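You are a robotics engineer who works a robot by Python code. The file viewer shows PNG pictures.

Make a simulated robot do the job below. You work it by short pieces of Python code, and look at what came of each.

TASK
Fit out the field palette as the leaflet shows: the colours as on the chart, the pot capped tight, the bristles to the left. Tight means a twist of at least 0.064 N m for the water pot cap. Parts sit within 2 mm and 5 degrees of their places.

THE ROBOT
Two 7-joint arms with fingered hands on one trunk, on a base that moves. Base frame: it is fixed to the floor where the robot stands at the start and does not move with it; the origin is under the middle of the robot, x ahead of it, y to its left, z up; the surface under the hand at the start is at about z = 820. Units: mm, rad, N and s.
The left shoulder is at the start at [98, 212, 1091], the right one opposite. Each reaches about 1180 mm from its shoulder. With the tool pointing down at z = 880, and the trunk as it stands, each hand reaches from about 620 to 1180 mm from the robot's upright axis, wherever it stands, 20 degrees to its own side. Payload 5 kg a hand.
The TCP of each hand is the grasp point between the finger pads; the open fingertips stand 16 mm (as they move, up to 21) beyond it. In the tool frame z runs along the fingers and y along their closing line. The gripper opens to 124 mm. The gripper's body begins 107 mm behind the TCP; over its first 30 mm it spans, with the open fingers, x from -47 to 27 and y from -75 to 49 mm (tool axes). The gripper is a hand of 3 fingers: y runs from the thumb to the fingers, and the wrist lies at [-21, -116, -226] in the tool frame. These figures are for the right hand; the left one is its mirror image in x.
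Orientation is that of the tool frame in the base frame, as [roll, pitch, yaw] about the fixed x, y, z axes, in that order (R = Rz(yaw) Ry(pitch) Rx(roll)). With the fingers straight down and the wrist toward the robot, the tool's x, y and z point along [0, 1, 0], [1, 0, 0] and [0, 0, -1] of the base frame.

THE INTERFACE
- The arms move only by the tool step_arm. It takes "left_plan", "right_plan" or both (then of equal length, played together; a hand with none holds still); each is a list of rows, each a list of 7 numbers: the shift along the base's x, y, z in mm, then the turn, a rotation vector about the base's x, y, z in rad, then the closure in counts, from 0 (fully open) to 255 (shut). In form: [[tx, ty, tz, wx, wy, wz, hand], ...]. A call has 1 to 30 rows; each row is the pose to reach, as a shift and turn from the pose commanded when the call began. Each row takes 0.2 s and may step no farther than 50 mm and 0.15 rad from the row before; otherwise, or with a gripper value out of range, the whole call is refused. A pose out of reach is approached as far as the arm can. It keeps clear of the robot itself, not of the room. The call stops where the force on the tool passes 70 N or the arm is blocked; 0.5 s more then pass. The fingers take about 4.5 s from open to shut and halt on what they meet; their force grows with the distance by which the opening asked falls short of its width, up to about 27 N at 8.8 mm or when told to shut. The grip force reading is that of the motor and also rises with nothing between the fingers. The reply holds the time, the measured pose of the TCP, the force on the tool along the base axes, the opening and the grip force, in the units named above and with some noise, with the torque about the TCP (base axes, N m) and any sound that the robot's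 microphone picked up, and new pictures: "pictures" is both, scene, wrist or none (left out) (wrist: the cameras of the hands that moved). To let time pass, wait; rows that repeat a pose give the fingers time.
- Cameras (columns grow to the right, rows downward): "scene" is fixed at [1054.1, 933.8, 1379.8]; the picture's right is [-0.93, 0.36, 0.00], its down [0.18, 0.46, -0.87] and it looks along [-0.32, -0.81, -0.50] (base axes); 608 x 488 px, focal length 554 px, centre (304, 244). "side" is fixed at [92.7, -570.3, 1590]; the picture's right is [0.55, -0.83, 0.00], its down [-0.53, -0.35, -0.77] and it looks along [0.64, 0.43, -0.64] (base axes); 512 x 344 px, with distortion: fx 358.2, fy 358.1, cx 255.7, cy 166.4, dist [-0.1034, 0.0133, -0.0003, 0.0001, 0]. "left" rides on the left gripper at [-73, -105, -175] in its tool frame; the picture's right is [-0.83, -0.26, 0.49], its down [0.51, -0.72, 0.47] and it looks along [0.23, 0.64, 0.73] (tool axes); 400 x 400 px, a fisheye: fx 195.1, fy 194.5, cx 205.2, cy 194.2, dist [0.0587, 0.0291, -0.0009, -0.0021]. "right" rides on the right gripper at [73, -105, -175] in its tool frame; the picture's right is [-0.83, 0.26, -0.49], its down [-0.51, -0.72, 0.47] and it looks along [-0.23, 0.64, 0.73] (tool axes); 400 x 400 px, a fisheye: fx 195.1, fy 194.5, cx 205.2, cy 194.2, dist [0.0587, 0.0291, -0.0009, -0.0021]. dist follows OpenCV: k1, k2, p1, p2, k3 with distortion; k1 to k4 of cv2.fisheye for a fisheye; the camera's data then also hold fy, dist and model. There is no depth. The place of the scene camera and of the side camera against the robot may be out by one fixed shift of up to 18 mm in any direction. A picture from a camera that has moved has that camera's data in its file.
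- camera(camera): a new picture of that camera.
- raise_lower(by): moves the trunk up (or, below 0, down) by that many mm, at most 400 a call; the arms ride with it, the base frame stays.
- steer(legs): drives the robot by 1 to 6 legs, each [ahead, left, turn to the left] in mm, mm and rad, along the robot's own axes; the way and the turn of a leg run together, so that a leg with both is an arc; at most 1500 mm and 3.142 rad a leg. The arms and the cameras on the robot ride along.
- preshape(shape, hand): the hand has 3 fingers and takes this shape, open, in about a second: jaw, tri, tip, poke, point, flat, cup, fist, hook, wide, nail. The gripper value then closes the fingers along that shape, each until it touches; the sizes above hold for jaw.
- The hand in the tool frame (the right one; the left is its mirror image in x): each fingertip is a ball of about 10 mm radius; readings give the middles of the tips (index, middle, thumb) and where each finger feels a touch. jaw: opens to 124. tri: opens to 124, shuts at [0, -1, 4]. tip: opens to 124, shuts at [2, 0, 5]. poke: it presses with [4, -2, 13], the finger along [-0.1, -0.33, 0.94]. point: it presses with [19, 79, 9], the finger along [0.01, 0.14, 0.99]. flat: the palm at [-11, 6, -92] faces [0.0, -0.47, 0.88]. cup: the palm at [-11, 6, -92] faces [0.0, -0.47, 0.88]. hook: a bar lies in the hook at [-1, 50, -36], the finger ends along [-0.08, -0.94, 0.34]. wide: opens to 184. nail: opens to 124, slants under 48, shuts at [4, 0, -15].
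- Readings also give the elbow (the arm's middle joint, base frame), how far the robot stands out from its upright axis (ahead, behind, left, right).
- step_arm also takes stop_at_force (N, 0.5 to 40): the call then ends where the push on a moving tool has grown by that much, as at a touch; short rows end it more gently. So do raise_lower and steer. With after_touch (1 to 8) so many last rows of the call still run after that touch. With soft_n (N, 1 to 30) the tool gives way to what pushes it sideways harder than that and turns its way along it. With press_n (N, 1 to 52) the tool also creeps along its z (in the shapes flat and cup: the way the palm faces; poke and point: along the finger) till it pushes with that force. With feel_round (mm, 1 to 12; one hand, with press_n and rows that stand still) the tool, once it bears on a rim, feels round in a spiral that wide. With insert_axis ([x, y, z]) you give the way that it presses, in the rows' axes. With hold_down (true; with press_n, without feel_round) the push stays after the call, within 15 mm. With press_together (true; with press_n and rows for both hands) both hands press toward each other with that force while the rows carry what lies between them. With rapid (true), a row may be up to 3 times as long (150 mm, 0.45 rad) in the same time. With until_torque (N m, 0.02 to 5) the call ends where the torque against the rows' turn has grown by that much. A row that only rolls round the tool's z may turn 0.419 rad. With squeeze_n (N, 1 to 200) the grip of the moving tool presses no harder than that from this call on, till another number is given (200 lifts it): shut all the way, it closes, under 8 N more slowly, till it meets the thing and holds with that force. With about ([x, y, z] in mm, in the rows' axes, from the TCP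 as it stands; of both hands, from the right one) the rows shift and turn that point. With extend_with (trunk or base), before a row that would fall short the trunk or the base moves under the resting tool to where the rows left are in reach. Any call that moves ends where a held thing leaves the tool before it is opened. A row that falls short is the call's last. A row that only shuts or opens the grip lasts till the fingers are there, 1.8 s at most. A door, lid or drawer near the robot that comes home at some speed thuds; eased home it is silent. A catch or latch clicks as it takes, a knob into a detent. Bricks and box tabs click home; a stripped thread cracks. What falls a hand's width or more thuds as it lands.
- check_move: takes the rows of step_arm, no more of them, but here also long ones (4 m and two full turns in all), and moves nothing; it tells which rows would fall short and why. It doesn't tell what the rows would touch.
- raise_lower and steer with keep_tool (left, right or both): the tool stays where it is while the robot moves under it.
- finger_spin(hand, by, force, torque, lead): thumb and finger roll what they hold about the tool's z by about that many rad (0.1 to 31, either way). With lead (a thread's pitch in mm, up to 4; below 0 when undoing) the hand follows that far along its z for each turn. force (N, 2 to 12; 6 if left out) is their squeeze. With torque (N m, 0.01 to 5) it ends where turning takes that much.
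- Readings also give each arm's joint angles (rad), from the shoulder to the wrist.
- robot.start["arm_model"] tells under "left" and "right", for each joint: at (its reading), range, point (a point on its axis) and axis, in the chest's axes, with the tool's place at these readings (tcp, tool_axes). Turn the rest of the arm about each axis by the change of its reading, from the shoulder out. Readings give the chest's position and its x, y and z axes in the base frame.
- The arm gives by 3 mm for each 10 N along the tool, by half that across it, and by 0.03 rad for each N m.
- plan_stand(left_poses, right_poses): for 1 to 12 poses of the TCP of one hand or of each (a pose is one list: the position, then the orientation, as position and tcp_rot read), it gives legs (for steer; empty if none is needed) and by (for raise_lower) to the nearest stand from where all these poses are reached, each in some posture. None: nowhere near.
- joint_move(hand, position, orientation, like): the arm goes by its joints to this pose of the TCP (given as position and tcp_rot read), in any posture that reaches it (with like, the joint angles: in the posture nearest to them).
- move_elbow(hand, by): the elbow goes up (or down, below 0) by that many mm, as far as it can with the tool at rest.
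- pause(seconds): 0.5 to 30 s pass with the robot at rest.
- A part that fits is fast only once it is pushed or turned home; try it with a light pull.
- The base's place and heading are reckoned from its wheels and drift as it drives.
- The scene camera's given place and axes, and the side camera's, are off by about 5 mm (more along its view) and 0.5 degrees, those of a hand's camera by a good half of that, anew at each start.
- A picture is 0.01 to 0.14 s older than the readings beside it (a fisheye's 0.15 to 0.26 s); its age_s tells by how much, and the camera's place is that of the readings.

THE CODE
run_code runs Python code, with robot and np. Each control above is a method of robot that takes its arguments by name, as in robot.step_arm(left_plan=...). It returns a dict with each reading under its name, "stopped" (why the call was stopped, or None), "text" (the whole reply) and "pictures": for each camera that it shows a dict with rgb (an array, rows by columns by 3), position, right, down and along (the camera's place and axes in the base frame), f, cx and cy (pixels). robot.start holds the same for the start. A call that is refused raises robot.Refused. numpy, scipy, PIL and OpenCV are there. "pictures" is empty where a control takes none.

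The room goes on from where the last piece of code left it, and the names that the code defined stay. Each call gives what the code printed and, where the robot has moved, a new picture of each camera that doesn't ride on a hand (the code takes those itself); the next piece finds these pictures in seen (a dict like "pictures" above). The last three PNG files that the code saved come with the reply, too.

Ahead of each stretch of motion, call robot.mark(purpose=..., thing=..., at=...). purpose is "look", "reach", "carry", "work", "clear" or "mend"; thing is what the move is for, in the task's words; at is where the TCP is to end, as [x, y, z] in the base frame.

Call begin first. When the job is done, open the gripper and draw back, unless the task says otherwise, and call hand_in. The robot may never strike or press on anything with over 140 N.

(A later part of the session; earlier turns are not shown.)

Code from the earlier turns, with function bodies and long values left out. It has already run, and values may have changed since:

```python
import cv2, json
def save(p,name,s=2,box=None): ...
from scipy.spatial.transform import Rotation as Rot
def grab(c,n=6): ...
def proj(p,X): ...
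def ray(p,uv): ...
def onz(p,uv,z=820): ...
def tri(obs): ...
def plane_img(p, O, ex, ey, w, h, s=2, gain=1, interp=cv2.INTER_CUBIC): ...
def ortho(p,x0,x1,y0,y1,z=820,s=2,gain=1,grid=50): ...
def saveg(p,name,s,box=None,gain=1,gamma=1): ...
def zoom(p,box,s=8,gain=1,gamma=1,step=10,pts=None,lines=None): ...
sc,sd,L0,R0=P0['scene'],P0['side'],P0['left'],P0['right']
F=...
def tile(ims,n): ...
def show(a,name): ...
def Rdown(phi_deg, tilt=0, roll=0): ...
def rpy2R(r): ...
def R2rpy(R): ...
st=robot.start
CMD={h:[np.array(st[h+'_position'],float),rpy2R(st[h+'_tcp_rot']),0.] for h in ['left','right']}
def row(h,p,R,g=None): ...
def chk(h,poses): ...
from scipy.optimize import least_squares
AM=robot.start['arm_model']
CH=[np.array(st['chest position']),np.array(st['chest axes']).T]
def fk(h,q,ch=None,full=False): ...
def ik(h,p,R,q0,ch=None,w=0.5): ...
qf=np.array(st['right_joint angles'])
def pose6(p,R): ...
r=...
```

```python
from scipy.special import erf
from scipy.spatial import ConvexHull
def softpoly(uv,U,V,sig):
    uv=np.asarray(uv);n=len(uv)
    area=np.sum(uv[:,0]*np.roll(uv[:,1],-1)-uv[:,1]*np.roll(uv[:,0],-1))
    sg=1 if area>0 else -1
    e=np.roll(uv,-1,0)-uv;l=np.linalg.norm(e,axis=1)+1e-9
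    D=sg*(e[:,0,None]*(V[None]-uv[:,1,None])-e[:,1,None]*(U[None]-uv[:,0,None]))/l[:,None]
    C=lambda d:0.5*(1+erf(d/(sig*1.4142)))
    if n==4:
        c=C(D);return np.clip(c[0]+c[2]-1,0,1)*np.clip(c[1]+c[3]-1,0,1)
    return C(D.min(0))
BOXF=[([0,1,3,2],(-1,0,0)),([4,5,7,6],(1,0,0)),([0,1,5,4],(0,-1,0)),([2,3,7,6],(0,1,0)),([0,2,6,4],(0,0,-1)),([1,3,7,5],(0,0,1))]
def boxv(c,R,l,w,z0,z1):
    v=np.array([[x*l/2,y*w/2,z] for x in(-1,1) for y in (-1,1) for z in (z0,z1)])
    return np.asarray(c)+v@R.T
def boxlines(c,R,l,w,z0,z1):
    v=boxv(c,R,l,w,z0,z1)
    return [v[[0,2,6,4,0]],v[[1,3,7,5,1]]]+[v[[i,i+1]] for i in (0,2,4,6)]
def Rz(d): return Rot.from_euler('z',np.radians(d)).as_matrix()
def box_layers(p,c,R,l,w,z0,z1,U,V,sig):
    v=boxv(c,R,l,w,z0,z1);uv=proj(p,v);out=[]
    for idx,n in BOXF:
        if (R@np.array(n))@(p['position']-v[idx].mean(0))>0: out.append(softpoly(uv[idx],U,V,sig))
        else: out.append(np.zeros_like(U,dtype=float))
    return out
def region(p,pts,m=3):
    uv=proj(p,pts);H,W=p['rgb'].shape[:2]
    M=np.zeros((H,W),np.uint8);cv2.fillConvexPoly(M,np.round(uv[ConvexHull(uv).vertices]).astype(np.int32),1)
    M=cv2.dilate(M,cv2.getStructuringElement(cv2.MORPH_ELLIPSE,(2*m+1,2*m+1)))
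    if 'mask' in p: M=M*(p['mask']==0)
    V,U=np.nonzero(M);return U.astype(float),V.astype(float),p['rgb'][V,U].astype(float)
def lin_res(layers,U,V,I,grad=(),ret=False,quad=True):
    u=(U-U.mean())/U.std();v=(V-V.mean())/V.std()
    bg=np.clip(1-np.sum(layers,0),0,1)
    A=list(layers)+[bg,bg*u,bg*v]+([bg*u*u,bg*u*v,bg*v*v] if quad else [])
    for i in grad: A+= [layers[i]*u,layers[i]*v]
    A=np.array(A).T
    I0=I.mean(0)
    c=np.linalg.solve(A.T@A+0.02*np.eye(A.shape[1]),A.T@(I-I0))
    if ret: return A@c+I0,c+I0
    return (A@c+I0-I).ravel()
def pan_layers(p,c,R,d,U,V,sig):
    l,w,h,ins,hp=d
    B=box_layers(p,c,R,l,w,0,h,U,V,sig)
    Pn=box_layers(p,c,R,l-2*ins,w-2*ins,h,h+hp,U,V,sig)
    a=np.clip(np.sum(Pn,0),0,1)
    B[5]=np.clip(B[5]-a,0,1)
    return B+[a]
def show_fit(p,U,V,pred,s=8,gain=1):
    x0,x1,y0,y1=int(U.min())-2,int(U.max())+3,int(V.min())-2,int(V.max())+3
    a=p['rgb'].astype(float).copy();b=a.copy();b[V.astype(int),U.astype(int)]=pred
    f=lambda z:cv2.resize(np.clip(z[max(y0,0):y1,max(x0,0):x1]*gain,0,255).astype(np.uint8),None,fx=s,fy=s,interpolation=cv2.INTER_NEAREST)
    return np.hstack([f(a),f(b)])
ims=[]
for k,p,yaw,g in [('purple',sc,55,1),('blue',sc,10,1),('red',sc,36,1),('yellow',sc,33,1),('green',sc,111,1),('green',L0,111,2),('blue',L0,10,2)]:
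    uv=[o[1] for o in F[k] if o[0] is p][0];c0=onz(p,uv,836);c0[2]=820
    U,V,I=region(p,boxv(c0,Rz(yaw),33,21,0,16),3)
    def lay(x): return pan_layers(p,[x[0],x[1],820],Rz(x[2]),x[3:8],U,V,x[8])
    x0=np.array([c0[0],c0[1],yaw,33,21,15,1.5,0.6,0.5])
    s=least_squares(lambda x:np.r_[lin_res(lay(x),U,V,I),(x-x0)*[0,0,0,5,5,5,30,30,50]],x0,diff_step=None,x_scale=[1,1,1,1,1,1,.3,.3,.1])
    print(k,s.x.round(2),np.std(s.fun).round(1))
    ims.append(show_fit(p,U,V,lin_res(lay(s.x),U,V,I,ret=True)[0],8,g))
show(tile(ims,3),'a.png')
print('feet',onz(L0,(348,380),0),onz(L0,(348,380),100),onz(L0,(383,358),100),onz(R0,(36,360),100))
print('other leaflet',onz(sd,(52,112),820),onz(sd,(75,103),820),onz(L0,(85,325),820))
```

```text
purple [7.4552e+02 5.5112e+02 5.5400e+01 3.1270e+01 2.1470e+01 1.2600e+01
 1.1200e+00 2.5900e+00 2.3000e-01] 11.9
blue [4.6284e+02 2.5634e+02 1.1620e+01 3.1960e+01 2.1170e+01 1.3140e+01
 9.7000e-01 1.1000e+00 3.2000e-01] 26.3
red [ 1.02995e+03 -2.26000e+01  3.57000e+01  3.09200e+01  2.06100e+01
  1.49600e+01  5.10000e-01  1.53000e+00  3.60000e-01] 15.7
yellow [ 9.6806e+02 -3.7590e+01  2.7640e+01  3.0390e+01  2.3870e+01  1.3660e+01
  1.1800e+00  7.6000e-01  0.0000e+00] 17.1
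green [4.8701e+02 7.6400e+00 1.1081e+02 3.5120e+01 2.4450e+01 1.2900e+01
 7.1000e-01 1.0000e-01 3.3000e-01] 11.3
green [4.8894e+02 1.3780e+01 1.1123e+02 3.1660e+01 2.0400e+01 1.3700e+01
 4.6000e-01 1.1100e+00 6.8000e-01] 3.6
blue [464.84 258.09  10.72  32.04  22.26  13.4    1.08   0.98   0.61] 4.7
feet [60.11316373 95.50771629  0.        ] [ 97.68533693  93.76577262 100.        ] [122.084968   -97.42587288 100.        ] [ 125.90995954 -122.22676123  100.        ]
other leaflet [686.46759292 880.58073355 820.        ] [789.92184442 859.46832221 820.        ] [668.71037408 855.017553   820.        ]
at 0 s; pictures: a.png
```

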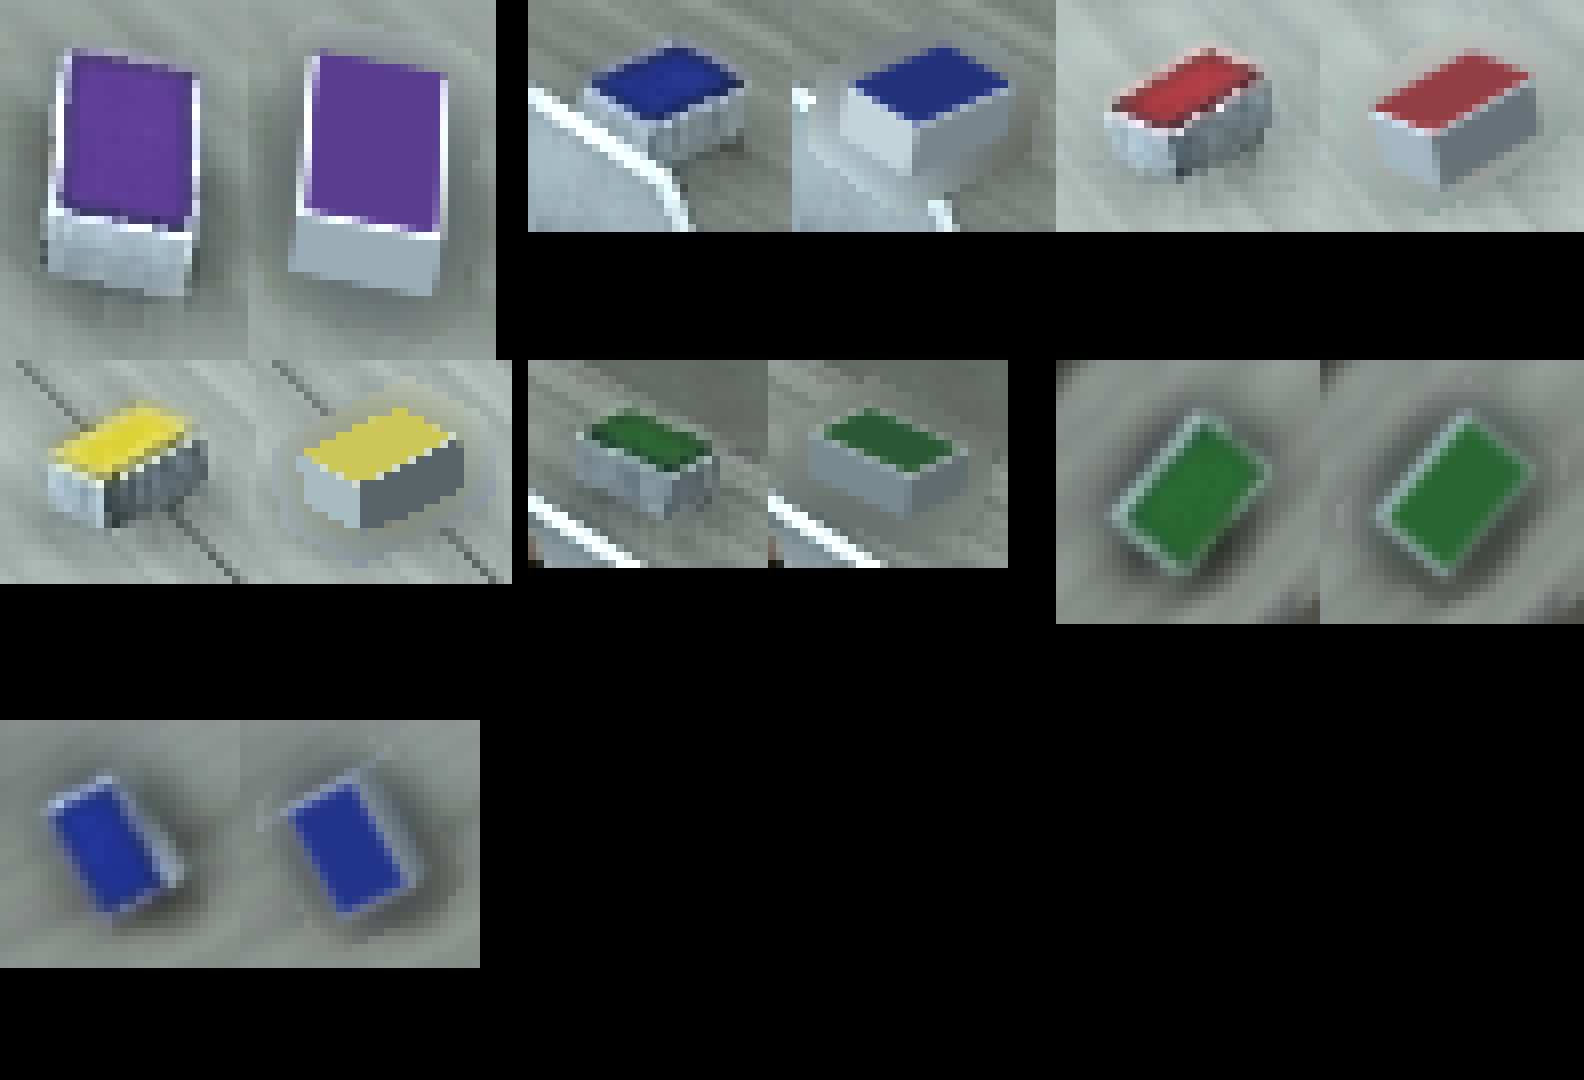

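```python
def chest_at(bx,by,th,dz=0):
    R=Rz(th);return [R@(CH[0]-[-0.2,-3.2,0])+[bx,by,dz],R@CH[1]]
def ik2(h,p,R,q0,ch,ez=1010):
    rg=np.array(AM[h]['range']);lo=rg[:,0]+0.05;hi=rg[:,1]-0.05;lo[3]=0.3
    q0=np.clip(q0,lo+1e-3,hi-1e-3)
    def f(q):
        P,Rt,pts=fk(h,q,ch,True)
        return np.r_[P-p,300*Rot.from_matrix(Rt@R.T).as_rotvec(),0.02*(pts[3,2]-ez)]
    s=least_squares(f,q0,bounds=(lo,hi),max_nfev=60)
    return s.x,np.linalg.norm(s.fun[:6]),fk(h,s.x,ch,True)[2]
qn=np.array([1.9,0.6,-0.8,1.7,1.4,-1.6,-0.5])
T=[('red','right',(1027,-16,840),126),('yellow','right',(965,-28,840),123),('pk11','right',(673,53,860),104),('pk13','right',(699,-43,860),104),('brown','right',(611,-378,840),87),('pot','right',(818,-44,855),104),('brush','right',(765,-335,850),14),('clip','right',(602,-72,860),14),('brush2','right',(765,-335,850),194),('clip2','right',(602,-72,860),194),('knob','right',(954,-169,845),7),('lid','right',(663,-3,880),104),('green','left',(487,15,840),-159),('blue','left',(461,260,840),-80),('purple','left',(746,550,840),-35),('pk21','left',(627,42,860),-76),('pk23','left',(652,-54,860),-76),('cap','left',(476,338,840),-80),('potcap','left',(695,-120,900),-70)]
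for S in [(100,0,20),(130,-20,14),(70,0,30),(170,0,0)]:
    ch=chest_at(*S);print(S)
    for n,h,p,phi in T:
        q0=qn.copy();rel=(phi-S[2])*(1 if h=='right' else -1);q0[6]=1.0-np.radians(rel)
        q,e,pts=ik2(h,np.array(p,float),Rdown(phi),q0,ch)
        print('  ',n,q.round(2),round(e,1),pts[3].round(0),round(np.linalg.norm(pts[5]-pts[1])))
```

```text
(100, 0, 20)
   red [ 1.95  0.68 -1.07  0.95  1.86 -1.75 -1.55] 0.0 [ 719. -293. 1010.] 852
   yellow [ 1.91  0.85 -1.14  1.27  1.97 -1.61 -1.38] 0.0 [ 689. -370. 1010.] 784
   pk11 [ 1.79  1.12 -1.11  2.23  1.75 -1.16 -0.44] 0.0 [ 617. -478. 1010.] 471
   pk13 [ 1.53  1.28 -0.83  2.2   1.87 -1.23 -0.66] 0.0 [ 551. -540. 1010.] 484
   brown [-0.62  1.01  1.34  2.18  2.03 -1.42 -1.12] 0.0 [ 209. -634. 1010.] 492
   pot [ 1.73  1.17 -1.01  1.87  1.91 -1.3  -0.85] 0.0 [ 599. -497. 1010.] 603
   brush [-0.47  1.18  1.19  2.28  1.18 -1.15  0.49] 0.0 [ 299. -635. 1010.] 452
   clip [ 1.77  1.28 -1.05  2.46  1.2  -1.57  1.2 ] 109.7 [ 568. -531. 1037.] 375
   brush2 [ 2.87  1.35 -2.38  1.82  1.99 -1.96 -2.6 ] 0.1 [ 530. -558. 1150.] 621
   clip2 [ 1.83  1.06 -1.16  2.24  2.14 -1.91 -1.73] 0.0 [ 637. -454. 1010.] 467
   knob [ 1.55  1.28 -0.85  1.94  0.96 -1.28  0.85] 0.0 [ 555. -537. 1010.] 580
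   lid [ 1.64  1.23 -0.9   2.28  1.83 -1.22 -0.51] 0.0 [ 574. -520. 1010.] 451
   green [ 2.02  0.24 -1.47  2.09  2.07 -1.52 -1.27] 0.0 [ 529.  470. 1010.] 523
   blue [ 1.77  1.16 -1.17  2.46  1.78 -1.14 -0.53] 2.1 [ 169.  705. 1010.] 375
   purple [ 1.84  1.04 -1.13  1.66  1.66 -1.12 -0.44] 0.0 [ 228.  694. 1010.] 676
   pk21 [ 2.    0.49 -1.37  2.14  1.51 -1.11 -0.06] 0.0 [ 457.  565. 1010.] 506
   pk23 [ 2.01  0.27 -1.4   2.02  1.43 -1.11  0.04] 0.0 [ 522.  482. 1010.] 553
   cap [ 1.62  1.25 -0.99  2.35  1.89 -1.22 -0.76] 0.0 [ 116.  707. 1010.] 422
   potcap [ 2.01  0.1  -1.32  1.87  1.35 -1.21  0.16] 0.0 [ 559.  408. 1010.] 606
(130, -20, 14)
   red [ 1.97  0.56 -1.13  0.99  1.89 -1.7  -1.49] 0.0 [ 733. -320. 1010.] 843
   yellow [ 1.95  0.73 -1.2   1.3   1.97 -1.57 -1.33] 0.0 [ 707. -394. 1010.] 776
   pk11 [ 1.89  0.95 -1.23  2.23  1.7  -1.14 -0.35] 0.0 [ 653. -485. 1010.] 469
   pk13 [ 1.77  1.14 -1.08  2.22  1.82 -1.2  -0.57] 0.0 [ 587. -556. 1010.] 475
   brown [-0.55  1.11  1.25  2.26  2.01 -1.37 -1.05] 0.0 [ 223. -670. 1010.] 459
   pot [ 1.85  1.03 -1.15  1.9   1.88 -1.27 -0.77] 0.0 [ 627. -517. 1010.] 593
   brush [-0.25  1.3   0.95  2.35  1.13 -1.18  0.59] 0.0 [ 326. -670. 1010.] 424
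   clip [ 1.91  1.   -1.19  2.46  1.16 -1.72  1.34] 111.4 [ 638. -507. 1021.] 375
   brush2 [ 2.54  1.25 -2.02  1.88  2.01 -1.96 -2.5 ] 0.1 [ 554. -588. 1137.] 603
   clip2 [ 1.92  0.88 -1.26  2.24  2.14 -1.86 -1.66] 0.0 [ 672. -458. 1010.] 468
   knob [ 1.76  1.15 -1.08  1.98  0.93 -1.32  0.93] 0.0 [ 583. -559. 1010.] 566
   lid [ 1.82  1.07 -1.1   2.29  1.77 -1.19 -0.41] 0.0 [ 613. -531. 1010.] 445
   green [ 2.01  0.42 -1.46  2.25  2.06 -1.47 -1.2 ] 0.0 [ 566.  475. 1010.] 464
   blue [ 1.4   1.36 -0.81  2.46  1.91 -1.17 -0.68] 31.6 [ 164.  685. 1018.] 375
   purple [ 1.62  1.24 -0.91  1.74  1.69 -1.12 -0.47] 0.0 [ 226.  681. 1010.] 648
   pk21 [ 1.97  0.69 -1.34  2.28  1.49 -1.1  -0.  ] 0.0 [ 478.  573. 1010.] 449
   pk23 [ 2.    0.46 -1.39  2.17  1.4  -1.11  0.13] 0.0 [ 555.  491. 1010.] 494
   cap [ 0.67  1.4  -0.03  2.43  1.93 -1.25 -0.83] 0.0 [  97.  678. 1010.] 391
   potcap [ 2.01  0.28 -1.31  2.03  1.33 -1.22  0.26] 0.0 [ 599.  417. 1010.] 547
(70, 0, 30)
   red [ 1.89  0.88 -0.98  0.94  1.86 -1.78 -1.58] 0.0 [ 711. -275. 1010.] 854
   yellow [ 1.82  1.05 -1.02  1.26  1.97 -1.64 -1.42] 0.0 [ 678. -354. 1010.] 787
   pk11 [ 1.4   1.32 -0.7   2.23  1.78 -1.17 -0.5 ] 0.0 [ 591. -471. 1010.] 469
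   pk13 [ 0.59  1.39  0.13  2.18  1.9  -1.25 -0.73] 0.0 [ 524. -525. 1010.] 488
   brown [-0.69  0.83  1.43  2.11  2.05 -1.46 -1.18] 0.0 [ 200. -602. 1010.] 516
   pot [ 1.3   1.34 -0.56  1.86  1.93 -1.33 -0.9 ] 0.0 [ 580. -481. 1010.] 607
   brush [-0.62  0.99  1.36  2.23  1.23 -1.13  0.4 ] 0.0 [ 280. -605. 1010.] 471
   clip [ 2.12  1.62 -1.45  2.46  1.26 -1.36  1.12] 109.1 [ 508. -543. 1094.] 375
   brush2 [ 0.84  1.73 -0.38  1.79  1.97 -1.96 -2.67] 0.1 [ 514. -534. 1158.] 632
   clip2 [ 1.56  1.27 -0.86  2.25  2.13 -1.95 -1.78] 0.0 [ 612. -449. 1010.] 463
   knob [ 0.74  1.39 -0.02  1.92  0.99 -1.25  0.8 ] 0.0 [ 534. -518. 1010.] 587
   lid [ 0.9   1.38 -0.13  2.27  1.86 -1.24 -0.57] 0.0 [ 546. -510. 1010.] 453
   green [ 2.02  0.04 -1.48  1.91  2.07 -1.6  -1.38] 0.0 [ 466.  455. 1010.] 589
   blue [ 1.93  0.87 -1.34  2.31  1.79 -1.15 -0.56] 0.0 [ 157.  694. 1010.] 439
   purple [ 1.95  0.72 -1.24  1.46  1.66 -1.13 -0.49] 0.0 [ 225.  672. 1010.] 734
   pk21 [ 2.01  0.25 -1.4   1.95  1.57 -1.12 -0.2 ] 0.0 [ 408.  541. 1010.] 576
   pk23 [ 2.02  0.05 -1.42  1.82  1.5  -1.11 -0.11] 0.0 [ 463.  461. 1010.] 620
   cap [ 1.89  0.96 -1.27  2.2   1.89 -1.22 -0.77] 0.0 [ 113.  702. 1010.] 484
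   potcap [ 2.01 -0.12 -1.33  1.67  1.4  -1.2  -0.  ] 0.0 [ 496.  385. 1010.] 672
(170, 0, 0)
   red [ 2.    0.29 -1.17  0.94  1.86 -1.72 -1.51] 0.0 [ 729. -313. 1010.] 852
   yellow [ 1.99  0.46 -1.26  1.27  1.96 -1.58 -1.34] 0.0 [ 705. -391. 1010.] 784
   pk11 [ 1.97  0.68 -1.33  2.21  1.69 -1.14 -0.35] 0.0 [ 652. -485. 1010.] 480
   pk13 [ 1.92  0.88 -1.26  2.2   1.82 -1.19 -0.57] 0.0 [ 589. -557. 1010.] 484
   brown [-0.12  1.34  0.79  2.26  2.   -1.35 -1.02] 0.0 [ 228. -681. 1010.] 459
   pot [ 1.95  0.77 -1.27  1.88  1.88 -1.26 -0.77] 0.0 [ 627. -517. 1010.] 602
   brush [ 0.97  1.39 -0.3   2.34  1.12 -1.19  0.62] 0.0 [ 333. -678. 1010.] 427
   clip [ 1.97  0.74 -1.28  2.46  1.14 -1.74  1.36] 103.1 [ 638. -506. 1016.] 375
   brush2 [ 2.39  0.99 -1.85  1.86  2.02 -1.96 -2.49] 0.1 [ 556. -591. 1136.] 609
   clip2 [ 1.98  0.62 -1.35  2.21  2.14 -1.86 -1.66] 0.0 [ 671. -458. 1010.] 479
   knob [ 1.92  0.89 -1.26  1.96  0.93 -1.32  0.93] 0.0 [ 585. -561. 1010.] 574
   lid [ 1.94  0.81 -1.24  2.27  1.77 -1.19 -0.41] 0.0 [ 614. -532. 1010.] 455
   green [ 1.99  0.64 -1.44  2.45  2.01 -1.35 -1.01] 0.0 [ 664.  472. 1010.] 380
   blue [ 2.76  1.88 -2.19  2.46  2.06 -1.25 -0.87] 93.1 [ 177.  678. 1009.] 375
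   purple [-0.12  1.33  0.84  1.95  1.71 -1.12 -0.46] 0.0 [ 227.  685. 1010.] 578
   pk21 [ 1.9   0.96 -1.26  2.46  1.45 -1.11  0.15] 14.9 [ 559.  586. 1012.] 375
   pk23 [ 1.97  0.71 -1.34  2.39  1.29 -1.14  0.35] 0.0 [ 644.  500. 1010.] 406
   cap [ 2.59  2.03 -1.95  2.46  2.05 -1.33 -0.99] 42.4 [ 104.  657. 1009.] 375
   potcap [ 1.98  0.52 -1.27  2.25  1.26 -1.26  0.48] 0.0 [ 692.  424. 1010.] 463
at 0 s; pictures: none, as the robot has not moved
```

```python
r=robot.camera(camera='right');print(r['text'])
qn_,e,pts=ik2('right',np.array([683,-381,1070.]),Rdown(103),np.array([1.85,1.0,-0.7,1.9,1.7,-1.7,-0.8]),CH,1060)
print(qn_.round(2),e,pts.round(0))
robot.mark(purpose='reach',thing='yellow pan',at=[964,-27,840])
try:
    r=robot.joint_move(hand='right',position=[683,-381,1070],orientation=[float(v) for v in R2rpy(Rdown(103))],like=[float(v) for v in qn_])
    print(r['text'])
except robot.Refused as ex: print('refused',ex)
```

```text
taken
[ 2.    1.01 -0.81  1.51  2.09 -1.92 -1.07] 5.919399045150584e-13 [[  98. -129. 1091.]
 [  98. -213. 1091.]
 [ 172. -335. 1075.]
 [ 373. -605. 1060.]
 [ 499. -589. 1132.]
 [ 730. -489. 1295.]
 [ 722. -457. 1252.]]
clock: 7.4
left_position: [640.3, 146.1, 1089.6]
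left_tcp_rot: [-3.14, 0.0, 1.57]
left_wrist_force: [0.8, 0.4, 0.4]
left_torque: [-0.02, -0.02, -0.02]
left_finger_gap: 123.6
left_gripper_force: 0.0
left_shape: jaw
left_fingertips: [[-8.9, 70.4, 4.2], [15.6, 70.8, 4.8], [-0.4, -72.7, 2.1]]
left_joint angles: [2.018, 0.747, -0.777, 2.197, 1.162, -2.009, 1.121]
left_elbow: [466.4, 518.1, 1051.7]
right_position: [683.6, -381.2, 1069.5]
right_tcp_rot: [3.14, 0.001, -2.915]
right_wrist_force: [0.1, -0.1, 0.4]
right_torque: [0.0, -0.05, -0.01]
right_finger_gap: 124.0
right_gripper_force: 0.0
right_shape: jaw
right_fingertips: [[9.0, 70.9, 3.6], [-16.8, 72.0, 5.6], [0.4, -71.8, 2.7]]
right_joint angles: [2.244, 1.094, -1.194, 1.511, 2.218, -1.789, -1.166]
right_elbow: [345.2, -622.1, 1116.7]
trunk travel left (down, up): [-280.0, 284.0]
robot x, y, heading: [-0.2, -3.2, 0.001]
stands out: [788.0, 297.0, 611.0, 704.0]
chest position: [81.3, -1.5, 1102.6]
chest axes: [[0.81, 0.0, -0.5864], [0.0, 1.0, 0.0001], [0.5864, 0.0, 0.81]]
at 7 s; pictures: scene, side
```

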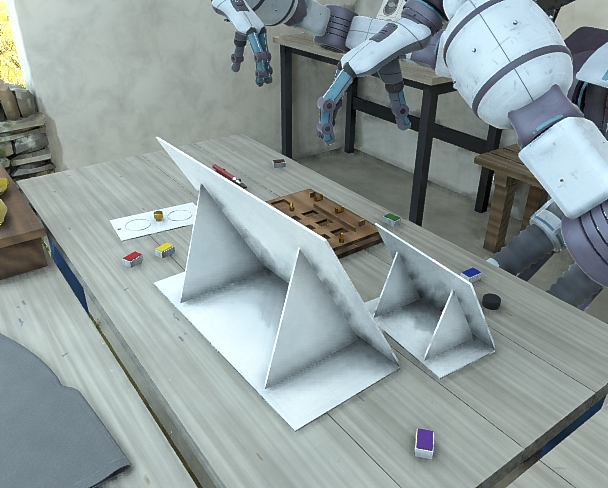

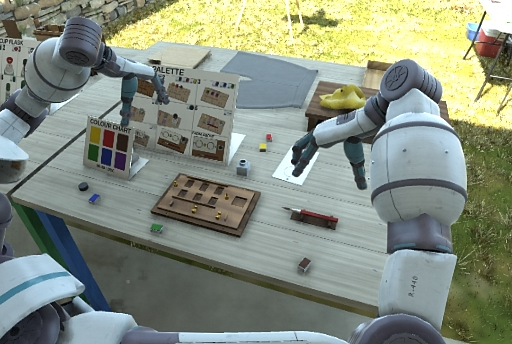

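```python
LAST=r
R1=grab('right',8);sd1=grab('side',8)
for i in range(4):
    p=robot.camera(camera='right')['pictures']['right'];print(p['position'],p['along'],p['right'])
def camR(p): 
    M=np.array([p['right'],p['down'],p['along']]).T
    u,_,vt=np.linalg.svd(M);return u@vt
for p,h,rr in [(R1,'right',r),(R0,'right',st),(L0,'left',st)]:
    Rt=rpy2R(rr[h+'_tcp_rot']);print((p['position']-rr[h+'_position'])@Rt,(Rt.T@camR(p)).round(4))
saveg(R1,'r.png',3,None,1.7)
saveg(sd1,'s.png',8,(220,120,360,280))
```

```text
[ 635.1 -499.2 1245.8] [ 0.0813  0.6777 -0.7309] [0.7495 0.4418 0.4931]
[ 635.1 -499.2 1245.8] [ 0.0813  0.6777 -0.7309] [0.7495 0.4418 0.4931]
[ 635.1 -499.2 1245.8] [ 0.0813  0.6777 -0.7309] [0.7495 0.4418 0.4931]
[ 635.1 -499.2 1245.8] [ 0.0813  0.6777 -0.7309] [0.7495 0.4418 0.4931]
[  73.59359719 -103.80665411 -176.53923364] [[-0.8301 -0.5077 -0.2307]
 [ 0.2629 -0.7212  0.6409]
 [-0.4918  0.4714  0.7321]]
[  73.09651246 -106.38874319 -174.76396994] [[-0.8304 -0.5066 -0.2319]
 [ 0.2615 -0.722   0.6406]
 [-0.492   0.4713  0.732 ]]
[ -72.78406905 -105.81874279 -173.63168768] [[-0.8306  0.506   0.2326]
 [-0.2598 -0.7215  0.6419]
 [ 0.4926  0.4727  0.7307]]
at 7 s; pictures: r.png, s.png
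```

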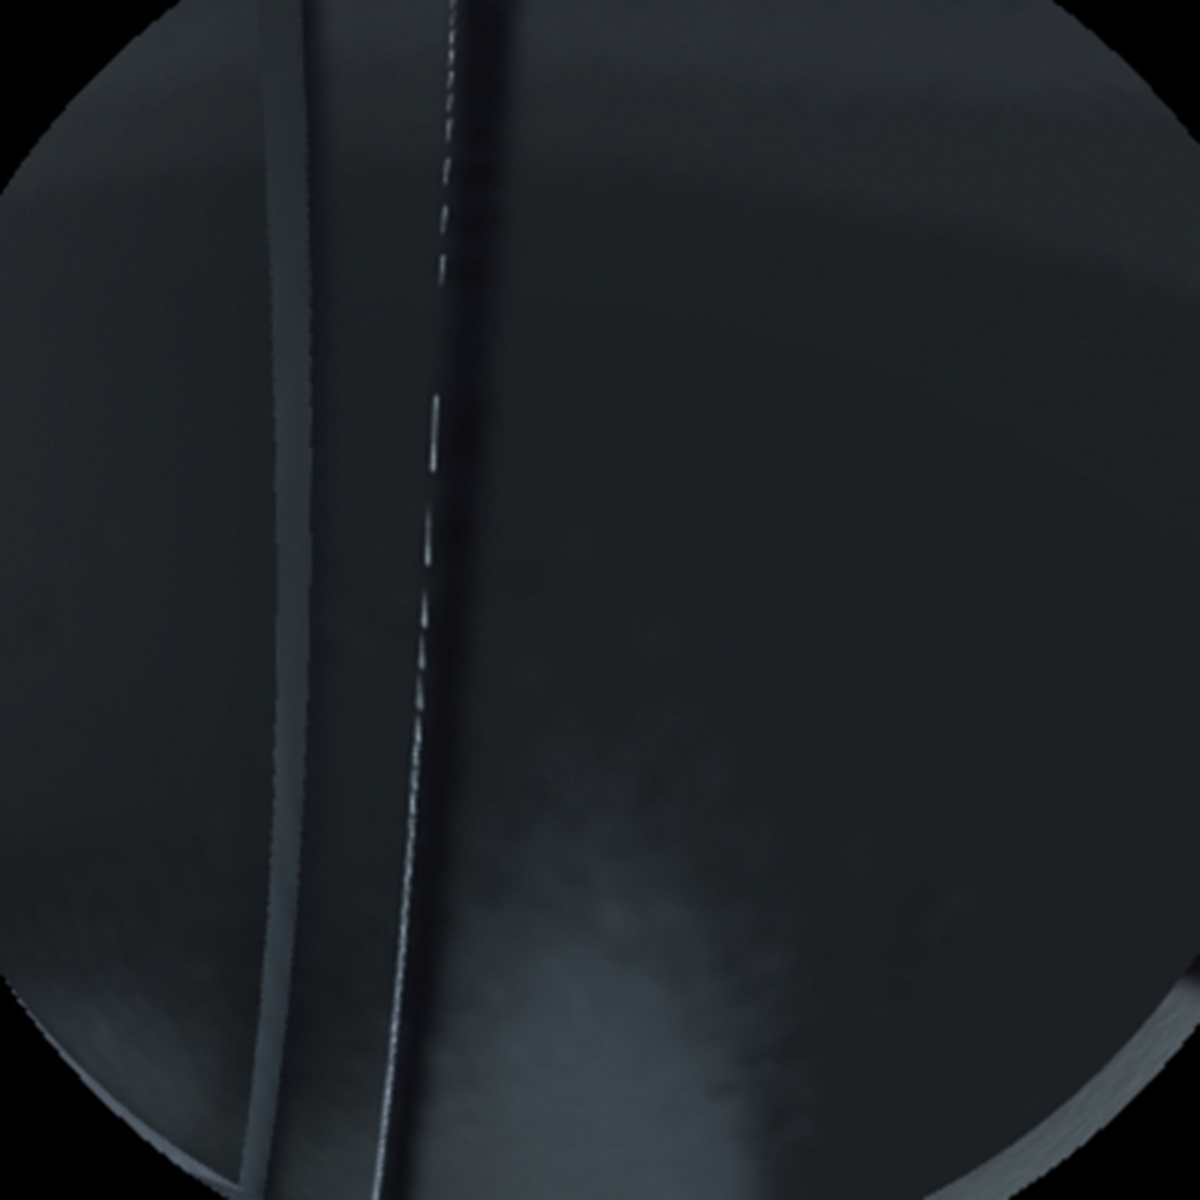

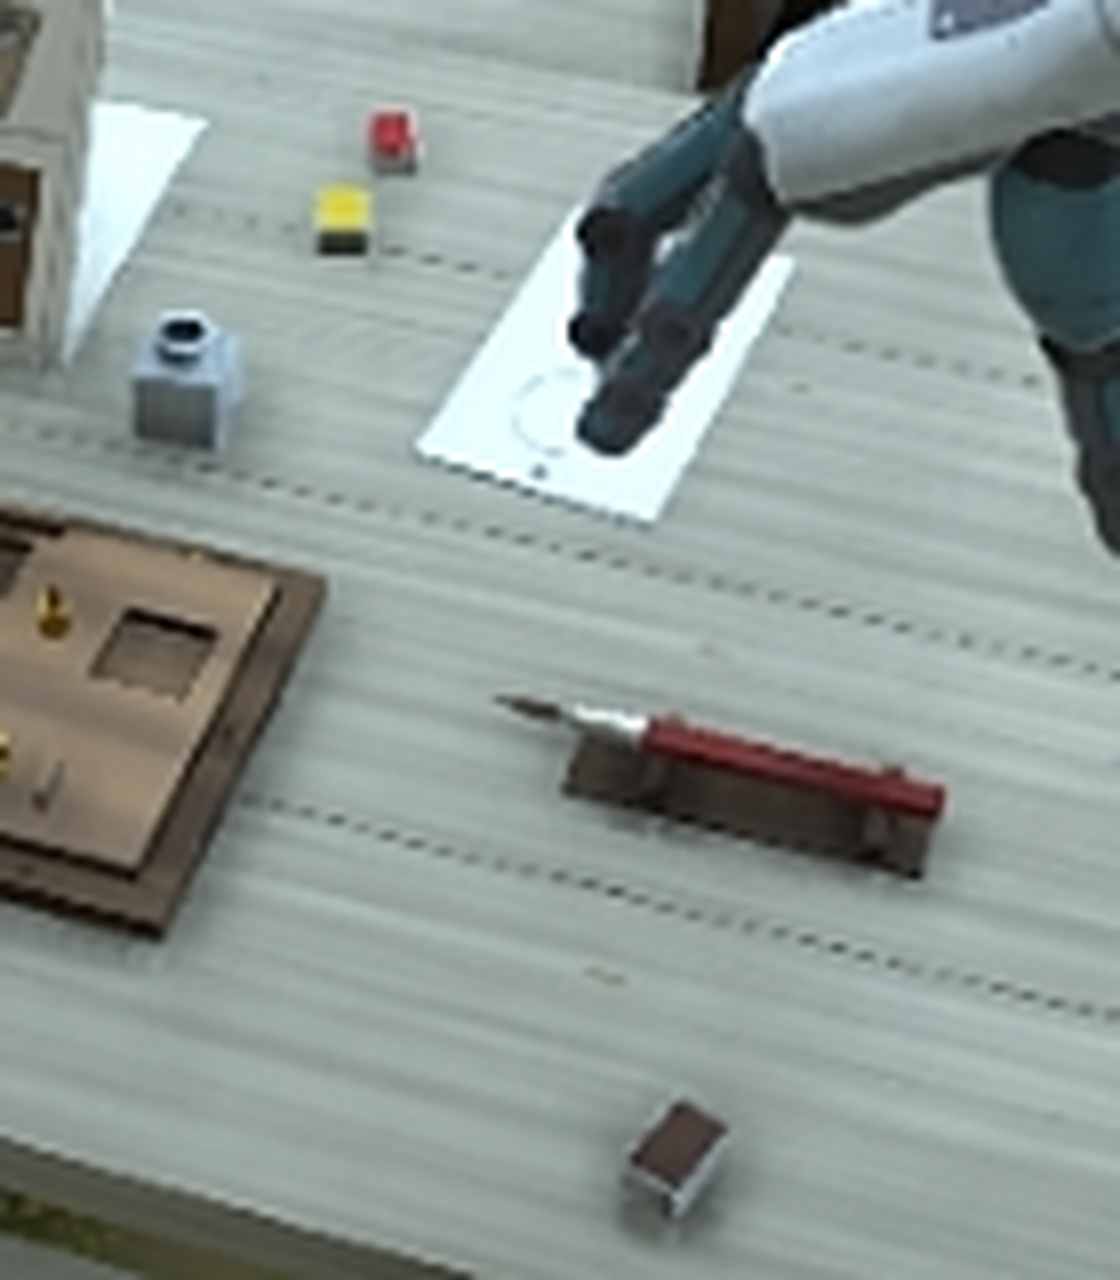

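```python
L1=grab('left',8)
print(L0['position'],L1['position'],L0['along'],L1['along'],L0['right'],L1['right'])
g0=L0['rgb'].mean(2).astype(np.float32)[100:300,250:390];g1=L1['rgb'].mean(2).astype(np.float32)[100:300,250:390]
print(cv2.findTransformECC(g0,g1,np.eye(2,3,dtype=np.float32),cv2.MOTION_TRANSLATION))
def camclear(h,q,ch,tgt=(0,0,10)):
    P,R,pts=fk(h,q,ch,True);c=P+R@np.array([73 if h=='right' else -73,-105,-175.]);t=P+R@np.array(tgt,float)
    a=(pts[4]-pts[5]);a/=np.linalg.norm(a)
    out=[]
    for f in [0,0.15,0.3,0.5]:
        d=c+(t-c)*f-pts[5];s=d@a;out.append((int(s),int(np.linalg.norm(d-s*a))))
    return out
print('now',camclear('right',LAST['right_joint angles'],CH),'start',camclear('right',st['right_joint angles'],CH),camclear('left',st['left_joint angles'],CH))
ch=chest_at(88,15,20)
for n,h,p,phi in T:
  for roll in ([0,-15,-25] if n in('red','yellow','pk11','pk13','brown') else [0]):
    q0=qn.copy();rel=(phi-20)*(1 if h=='right' else -1);q0[6]=1.0-np.radians(rel)
    q,e,pts=ik2(h,np.array(p,float),Rdown(phi,0,roll),q0,ch,1060)
    print('  ',n,roll,q.round(2),round(e,1),pts[3].round(0),camclear(h,q,ch))
```

```text
[ 534.8   73.5 1263.4] [ 534.7   73.4 1263.5] [ 0.6409  0.2321 -0.7317] [ 0.641   0.2321 -0.7316] [-0.2612 -0.8304 -0.4922] [-0.2612 -0.8303 -0.4923]
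(0.9994798038258473, array([[ 1.        ,  0.        ,  0.07538053],
       [ 0.        ,  1.        , -0.04738316]], dtype=float32))
now [(103, 30), (101, 58), (100, 90), (98, 134)] start [(-33, 102), (-13, 116), (6, 135), (33, 163)] [(-48, 96), (-24, 114), (0, 135), (31, 163)]
   red 0 [ 2.11  0.71 -1.42  0.88  2.11 -1.65 -1.65] 0.0 [ 711. -284. 1060.] [(96, 48), (87, 78), (78, 109), (67, 152)]
   red -15 [ 2.09  0.87 -1.44  1.14  2.15 -1.38 -1.73] 0.0 [ 683. -357. 1060.] [(79, 72), (62, 99), (44, 127), (21, 165)]
   red -25 [ 2.08  0.96 -1.47  1.27  2.19 -1.2  -1.83] 0.0 [ 662. -396. 1060.] [(62, 87), (40, 110), (18, 133), (-11, 166)]
   yellow 0 [ 2.09  0.89 -1.44  1.22  2.13 -1.52 -1.48] 0.0 [ 680. -363. 1060.] [(93, 52), (81, 84), (69, 115), (53, 157)]
   yellow -15 [ 2.07  1.02 -1.44  1.42  2.13 -1.27 -1.58] 0.0 [ 647. -418. 1060.] [(76, 76), (56, 103), (36, 130), (9, 166)]
   yellow -25 [ 2.06  1.1  -1.45  1.53  2.14 -1.1  -1.68] 0.0 [ 624. -450. 1060.] [(59, 89), (35, 111), (10, 134), (-21, 165)]
   pk11 0 [ 2.02  1.18 -1.38  2.21  1.84 -1.05 -0.52] 0.0 [ 598. -479. 1060.] [(33, 102), (16, 116), (0, 135), (-23, 165)]
   pk11 -15 [ 1.99  1.25 -1.36  2.35  1.56 -0.94 -0.46] 0.0 [ 575. -502. 1060.] [(21, 105), (2, 117), (-17, 134), (-43, 160)]
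   pk11 -25 [ 1.97  1.29 -1.37  2.45  1.34 -0.86 -0.4 ] 0.0 [ 560. -515. 1060.] [(12, 106), (-8, 117), (-29, 132), (-57, 156)]
   pk13 0 [ 1.88  1.36 -1.23  2.17  1.96 -1.14 -0.75] 0.0 [ 533. -537. 1060.] [(53, 93), (35, 111), (18, 133), (-4, 166)]
   pk13 -15 [ 1.65  1.44 -1.01  2.31  1.76 -0.97 -0.77] 0.0 [ 495. -561. 1060.] [(40, 99), (18, 115), (-2, 135), (-31, 163)]
   pk13 -25 [ 1.24  1.49 -0.63  2.4   1.59 -0.85 -0.77] 0.0 [ 468. -576. 1060.] [(29, 103), (5, 117), (-18, 133), (-51, 158)]
   brown 0 [-0.82  1.04  1.45  2.13  2.11 -1.33 -1.21] 0.0 [ 203. -625. 1060.] [(82, 69), (65, 97), (49, 125), (28, 164)]
   brown -15 [-0.84  0.91  1.46  2.24  2.04 -1.14 -1.36] 0.0 [ 142. -615. 1060.] [(68, 83), (45, 108), (23, 133), (-6, 166)]
   brown -25 [-0.86  0.82  1.44  2.3   2.02 -0.99 -1.49] 0.0 [ 101. -603. 1060.] [(54, 92), (28, 113), (2, 135), (-32, 163)]
   pot 0 [ 2.    1.22 -1.35  1.84  2.02 -1.21 -0.94] 0.0 [ 585. -493. 1060.] [(66, 84), (49, 106), (32, 131), (9, 166)]
   brush 0 [-0.76  1.21  1.4   2.23  1.23 -1.03  0.49] 0.0 [ 287. -626. 1060.] [(-46, 97), (-54, 103), (-63, 119), (-75, 148)]
   clip 0 [ 1.94  1.37 -1.25  2.46  1.21 -1.45  1.17] 102.1 [ 528. -541. 1070.] [(-83, 68), (-75, 89), (-67, 117), (-57, 156)]
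   brush2 0 [ 2.91  1.34 -2.43  1.78  1.98 -1.96 -2.65] 0.1 [ 519. -542. 1155.] [(41, 99), (45, 108), (48, 126), (53, 157)]
   clip2 0 [ 2.05  1.12 -1.41  2.22  2.16 -1.84 -1.83] 0.0 [ 619. -456. 1060.] [(94, 50), (91, 72), (89, 101), (85, 143)]
   knob 0 [ 1.92  1.34 -1.29  1.9   1.03 -1.16  0.88] 0.0 [ 541. -530. 1060.] [(-72, 79), (-75, 89), (-78, 110), (-81, 145)]
   lid 0 [ 1.93  1.31 -1.23  2.25  1.91 -1.12 -0.59] 0.0 [ 553. -521. 1060.] [(43, 98), (27, 114), (11, 134), (-10, 166)]
   green 0 [ 2.13  0.21 -1.57  2.05  2.13 -1.42 -1.33] 0.0 [ 530.  474. 1060.] [(88, 61), (74, 91), (59, 121), (40, 161)]
   blue 0 [ 2.05  1.13 -1.49  2.46  1.8  -1.01 -0.51] 0.0 [ 183.  722. 1060.] [(30, 103), (11, 116), (-6, 135), (-31, 163)]
   purple 0 [ 2.07  1.04 -1.45  1.65  1.76 -0.99 -0.43] 0.0 [ 227.  713. 1060.] [(23, 105), (5, 117), (-12, 134), (-37, 162)]
   pk21 0 [ 2.12  0.47 -1.51  2.1   1.56 -0.99 -0.05] 0.0 [ 460.  572. 1060.] [(-3, 107), (-18, 116), (-32, 131), (-51, 158)]
   pk23 0 [ 2.13  0.25 -1.52  1.97  1.49 -0.99  0.05] 0.0 [ 522.  489. 1060.] [(-11, 106), (-25, 114), (-38, 129), (-56, 156)]
   cap 0 [ 2.    1.25 -1.42  2.34  1.93 -1.09 -0.76] 0.0 [ 127.  728. 1060.] [(49, 95), (31, 113), (12, 134), (-12, 166)]
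   potcap 0 [ 2.12  0.08 -1.43  1.82  1.43 -1.09  0.17] 0.0 [ 555.  418. 1060.] [(-17, 106), (-26, 114), (-36, 130), (-48, 159)]
at 7 s; pictures: none, as the robot has not moved
```

```python
VIEWS={}
def reg(name,p,h,rr,stand):
    p['hand']=h;p['stand']=stand;p['name']=name
    if h in('left','right'):
        p['tcp']=np.array(rr[h+'_position'],float);p['Rt']=rpy2R(rr[h+'_tcp_rot']);p['tips']=np.array(rr[h+'_fingertips']);p['q']=np.array(rr[h+'_joint angles'])
    VIEWS[name]=p;return p
reg('L0',L0,'left',st,0);reg('R0',R0,'right',st,0);reg('sc',sc,'scene',st,0);reg('sd',sd1,'side',st,0)
robot.mark(purpose='reach',thing='yellow pan',at=[964,-27,840])
r=robot.steer(legs=[[95,0,0.35]]);LAST=r;print(r['text'])
STAND=1
L2=reg('L2',grab('left',8),'left',r,1)
print((L2['position']-L2['tcp'])@L2['Rt'])
p=grab('right',1);print((p['position']-r['right_position'])@rpy2R(r['right_tcp_rot']))
saveg(L2,'l.png',3,None,1.7)
```

```text
clock: 9.6
left_position: [646.2, 369.6, 1090.5]
left_tcp_rot: [3.14, 0.0, 1.915]
left_wrist_force: [0.6, -0.8, 0.1]
left_torque: [0.04, -0.01, -0.02]
left_finger_gap: 123.6
left_gripper_force: 0.0
left_shape: jaw
left_fingertips: [[-8.9, 70.4, 4.2], [15.6, 70.8, 4.8], [-0.4, -72.7, 2.1]]
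left_joint angles: [2.018, 0.747, -0.777, 2.196, 1.162, -2.009, 1.121]
left_elbow: [355.5, 661.7, 1050.7]
right_position: [864.4, -111.5, 1070.0]
right_tcp_rot: [-3.141, 0.004, -2.568]
right_wrist_force: [0.8, -0.2, 0.4]
right_torque: [-0.01, 0.02, -0.03]
right_finger_gap: 124.0
right_gripper_force: 0.1
right_shape: jaw
right_fingertips: [[9.0, 70.9, 3.6], [-16.8, 72.0, 5.6], [0.4, -71.8, 2.7]]
right_joint angles: [2.244, 1.094, -1.194, 1.511, 2.217, -1.789, -1.166]
right_elbow: [627.0, -449.5, 1115.1]
trunk travel left (down, up): [-280.0, 283.0]
robot x, y, heading: [92.3, 17.3, 0.341]
stands out: [787.0, 297.0, 611.0, 705.0]
chest position: [169.4, 44.8, 1103.0]
chest axes: [[0.7623, 0.2745, -0.5861], [-0.3386, 0.9409, 0.0003], [0.5515, 0.1983, 0.8102]]
[ -72.1685592  -104.52436523 -173.26669078]
[  72.94466003 -103.60203943 -176.53182149]
at 10 s; pictures: scene, side, l.png
```

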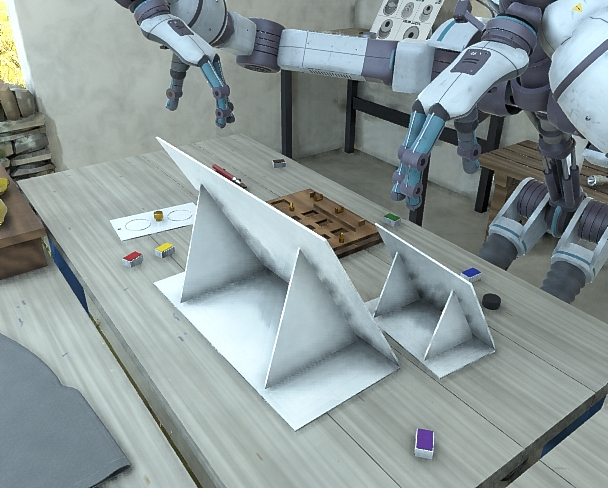

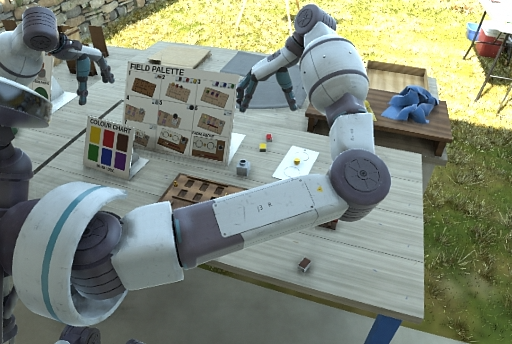

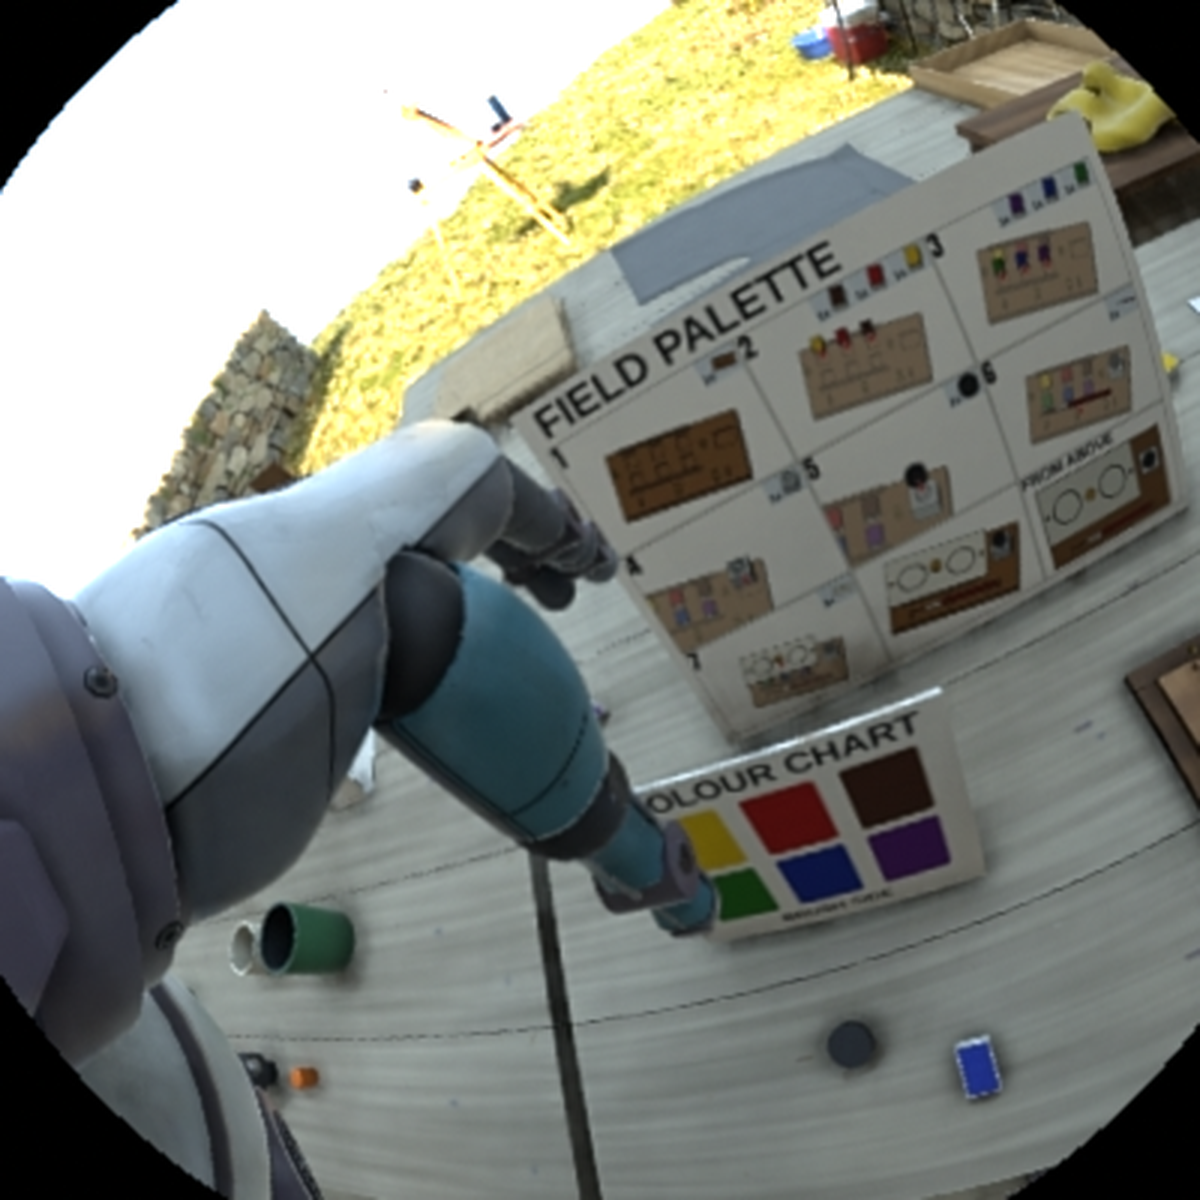

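```python
from scipy.spatial.transform import Slerp
from scipy.ndimage import gaussian_filter1d
G={'left':0.,'right':0.}
def cur(h): return np.array(LAST[h+'_position'],float),rpy2R(LAST[h+'_tcp_rot'])
def cnt(gap): return float(np.clip(255*(1-gap/124.),0,255))
def path(h,wps,g=None,n=None,v=36,w=0.11,gspan=(0,1),smooth=12,nmin=2):
    p0,R0_=cur(h)
    Ps=[p0]+[np.array(x[0],float) for x in wps];Rs=Rot.from_matrix([R0_]+[x[1] for x in wps])
    T_=[0]
    for i in range(len(wps)):
        T_.append(T_[-1]+max(np.linalg.norm(Ps[i+1]-Ps[i])/v,(Rs[i+1]*Rs[i].inv()).magnitude()/w,1e-3))
    T_=np.array(T_);s=np.linspace(0,T_[-1],400)
    D=np.stack([np.interp(s,T_,np.array(Ps)[:,k]) for k in range(3)],1)
    if len(wps)>1 and smooth:
        sg=min(smooth/v/T_[-1]*400,60);m=399
        E=np.concatenate([2*D[0]-D[m:0:-1],D,2*D[-1]-D[-2:-m-2:-1]])
        D=gaussian_filter1d(E,sg,axis=0)[m:m+400]
    if n is None: n=max(nmin,int(np.ceil(T_[-1]))+2)
    vel=np.minimum(np.minimum(np.arange(1,n+1),np.arange(n,0,-1)),3).astype(float)
    u=np.clip(np.cumsum(vel)/vel.sum()*T_[-1],0,T_[-1])
    Rr=Slerp(T_,Rs)(u);rows=[]
    g0=G[h];g1=g0 if g is None else g
    for i in range(n):
        p=np.array([np.interp(u[i],s,D[:,k]) for k in range(3)])
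        f=np.clip(((i+1)/n-gspan[0])/(gspan[1]-gspan[0]),0,1)
        rows.append([float(x) for x in list(p-p0)+list((Rr[i]*Rs[0].inv()).as_rotvec())+[g0+(g1-g0)*f]])
    return rows
def phi_of(R): return np.degrees(np.arctan2(R[1,1],R[0,1]))
SKIP=('stopped','text','pictures')
def brief(r,h):
    R=rpy2R(r[h+'_tcp_rot'])
    print(h,'t',r['clock'],'stop:',r['stopped'],'pos',r[h+'_position'],'phi %.2f'%phi_of(R),'z',R[:,2].round(3),'F',r[h+'_wrist_force'],'T',r[h+'_torque'],'gap',r[h+'_finger_gap'],'gf',r[h+'_gripper_force'])
    print('   tips',r[h+'_fingertips'],'q',r[h+'_joint angles'],'elbow',r[h+'_elbow'],'chest',r['chest position'])
    ex={k:v for k,v in r.items() if k not in st}
    if ex: print('   ',ex)
def do(h,rows,quiet=False,**kw):
    global LAST
    r=robot.step_arm(**{h+'_plan':rows},**kw);LAST=r;G[h]=rows[-1][6]
    if not quiet: brief(r,h)
    return r
def check(h,rows):
    t=robot.check_move(**{h+'_plan':rows})['text'];return t.split('\n')[0]
def chest(): return [np.array(LAST['chest position']),np.array(LAST['chest axes']).T]
def look(name,h,n=6):
    p=reg(name,grab(h,n),h,LAST,STAND)
    if h in('left','right'): print(name,'cam in tool',((p['position']-p['tcp'])@p['Rt']).round(2))
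    return p
rows=path('right',[((953,-38,925),Rdown(122,0,-28))],g=cnt(40),n=16,gspan=(0,0.9))
print(check('right',rows))
r=do('right',rows)
R2=look('R2','right');saveg(R2,'r.png',3,None,1.7)
print(camclear('right',LAST['right_joint angles'],chest()))
TLc=np.array([702.5+139,416.6+38,1087.]);ex=np.array([0.27,-0.963,0]);ey=np.array([-139,-38,-265.]);ey/=np.linalg.norm(ey)
show(plane_img(L2,TLc-15*ex-15*ey,ex,ey,440,330,3.2,2.0),'a.png')
```

```text
every row is in reach
right t 13.2 stop: None pos [953.5, -37.4, 925.8] phi 122.04 z [ 0.394  0.25  -0.884] F [-0.2, -0.3, -0.3] T [0.05, 0.0, 0.01] gap 39.4 gf 0.0
   tips [[9.7, 28.3, 5.0], [-16.0, 29.8, 4.7], [-0.4, -31.5, 3.0]] q [1.979, 1.14, -1.185, 1.62, 2.053, -1.197, -1.552] elbow [613.0, -469.3, 1053.0] chest [170.6, 43.6, 1103.4]
    {"right joints allow a turn about the tool's z of": [1.047, -1.92]}
R2 cam in tool [  73.35 -104.91 -174.5 ]
[(71, 80), (49, 106), (27, 132), (-1, 166)]
at 13 s; pictures: scene, side, r.png, a.png
```

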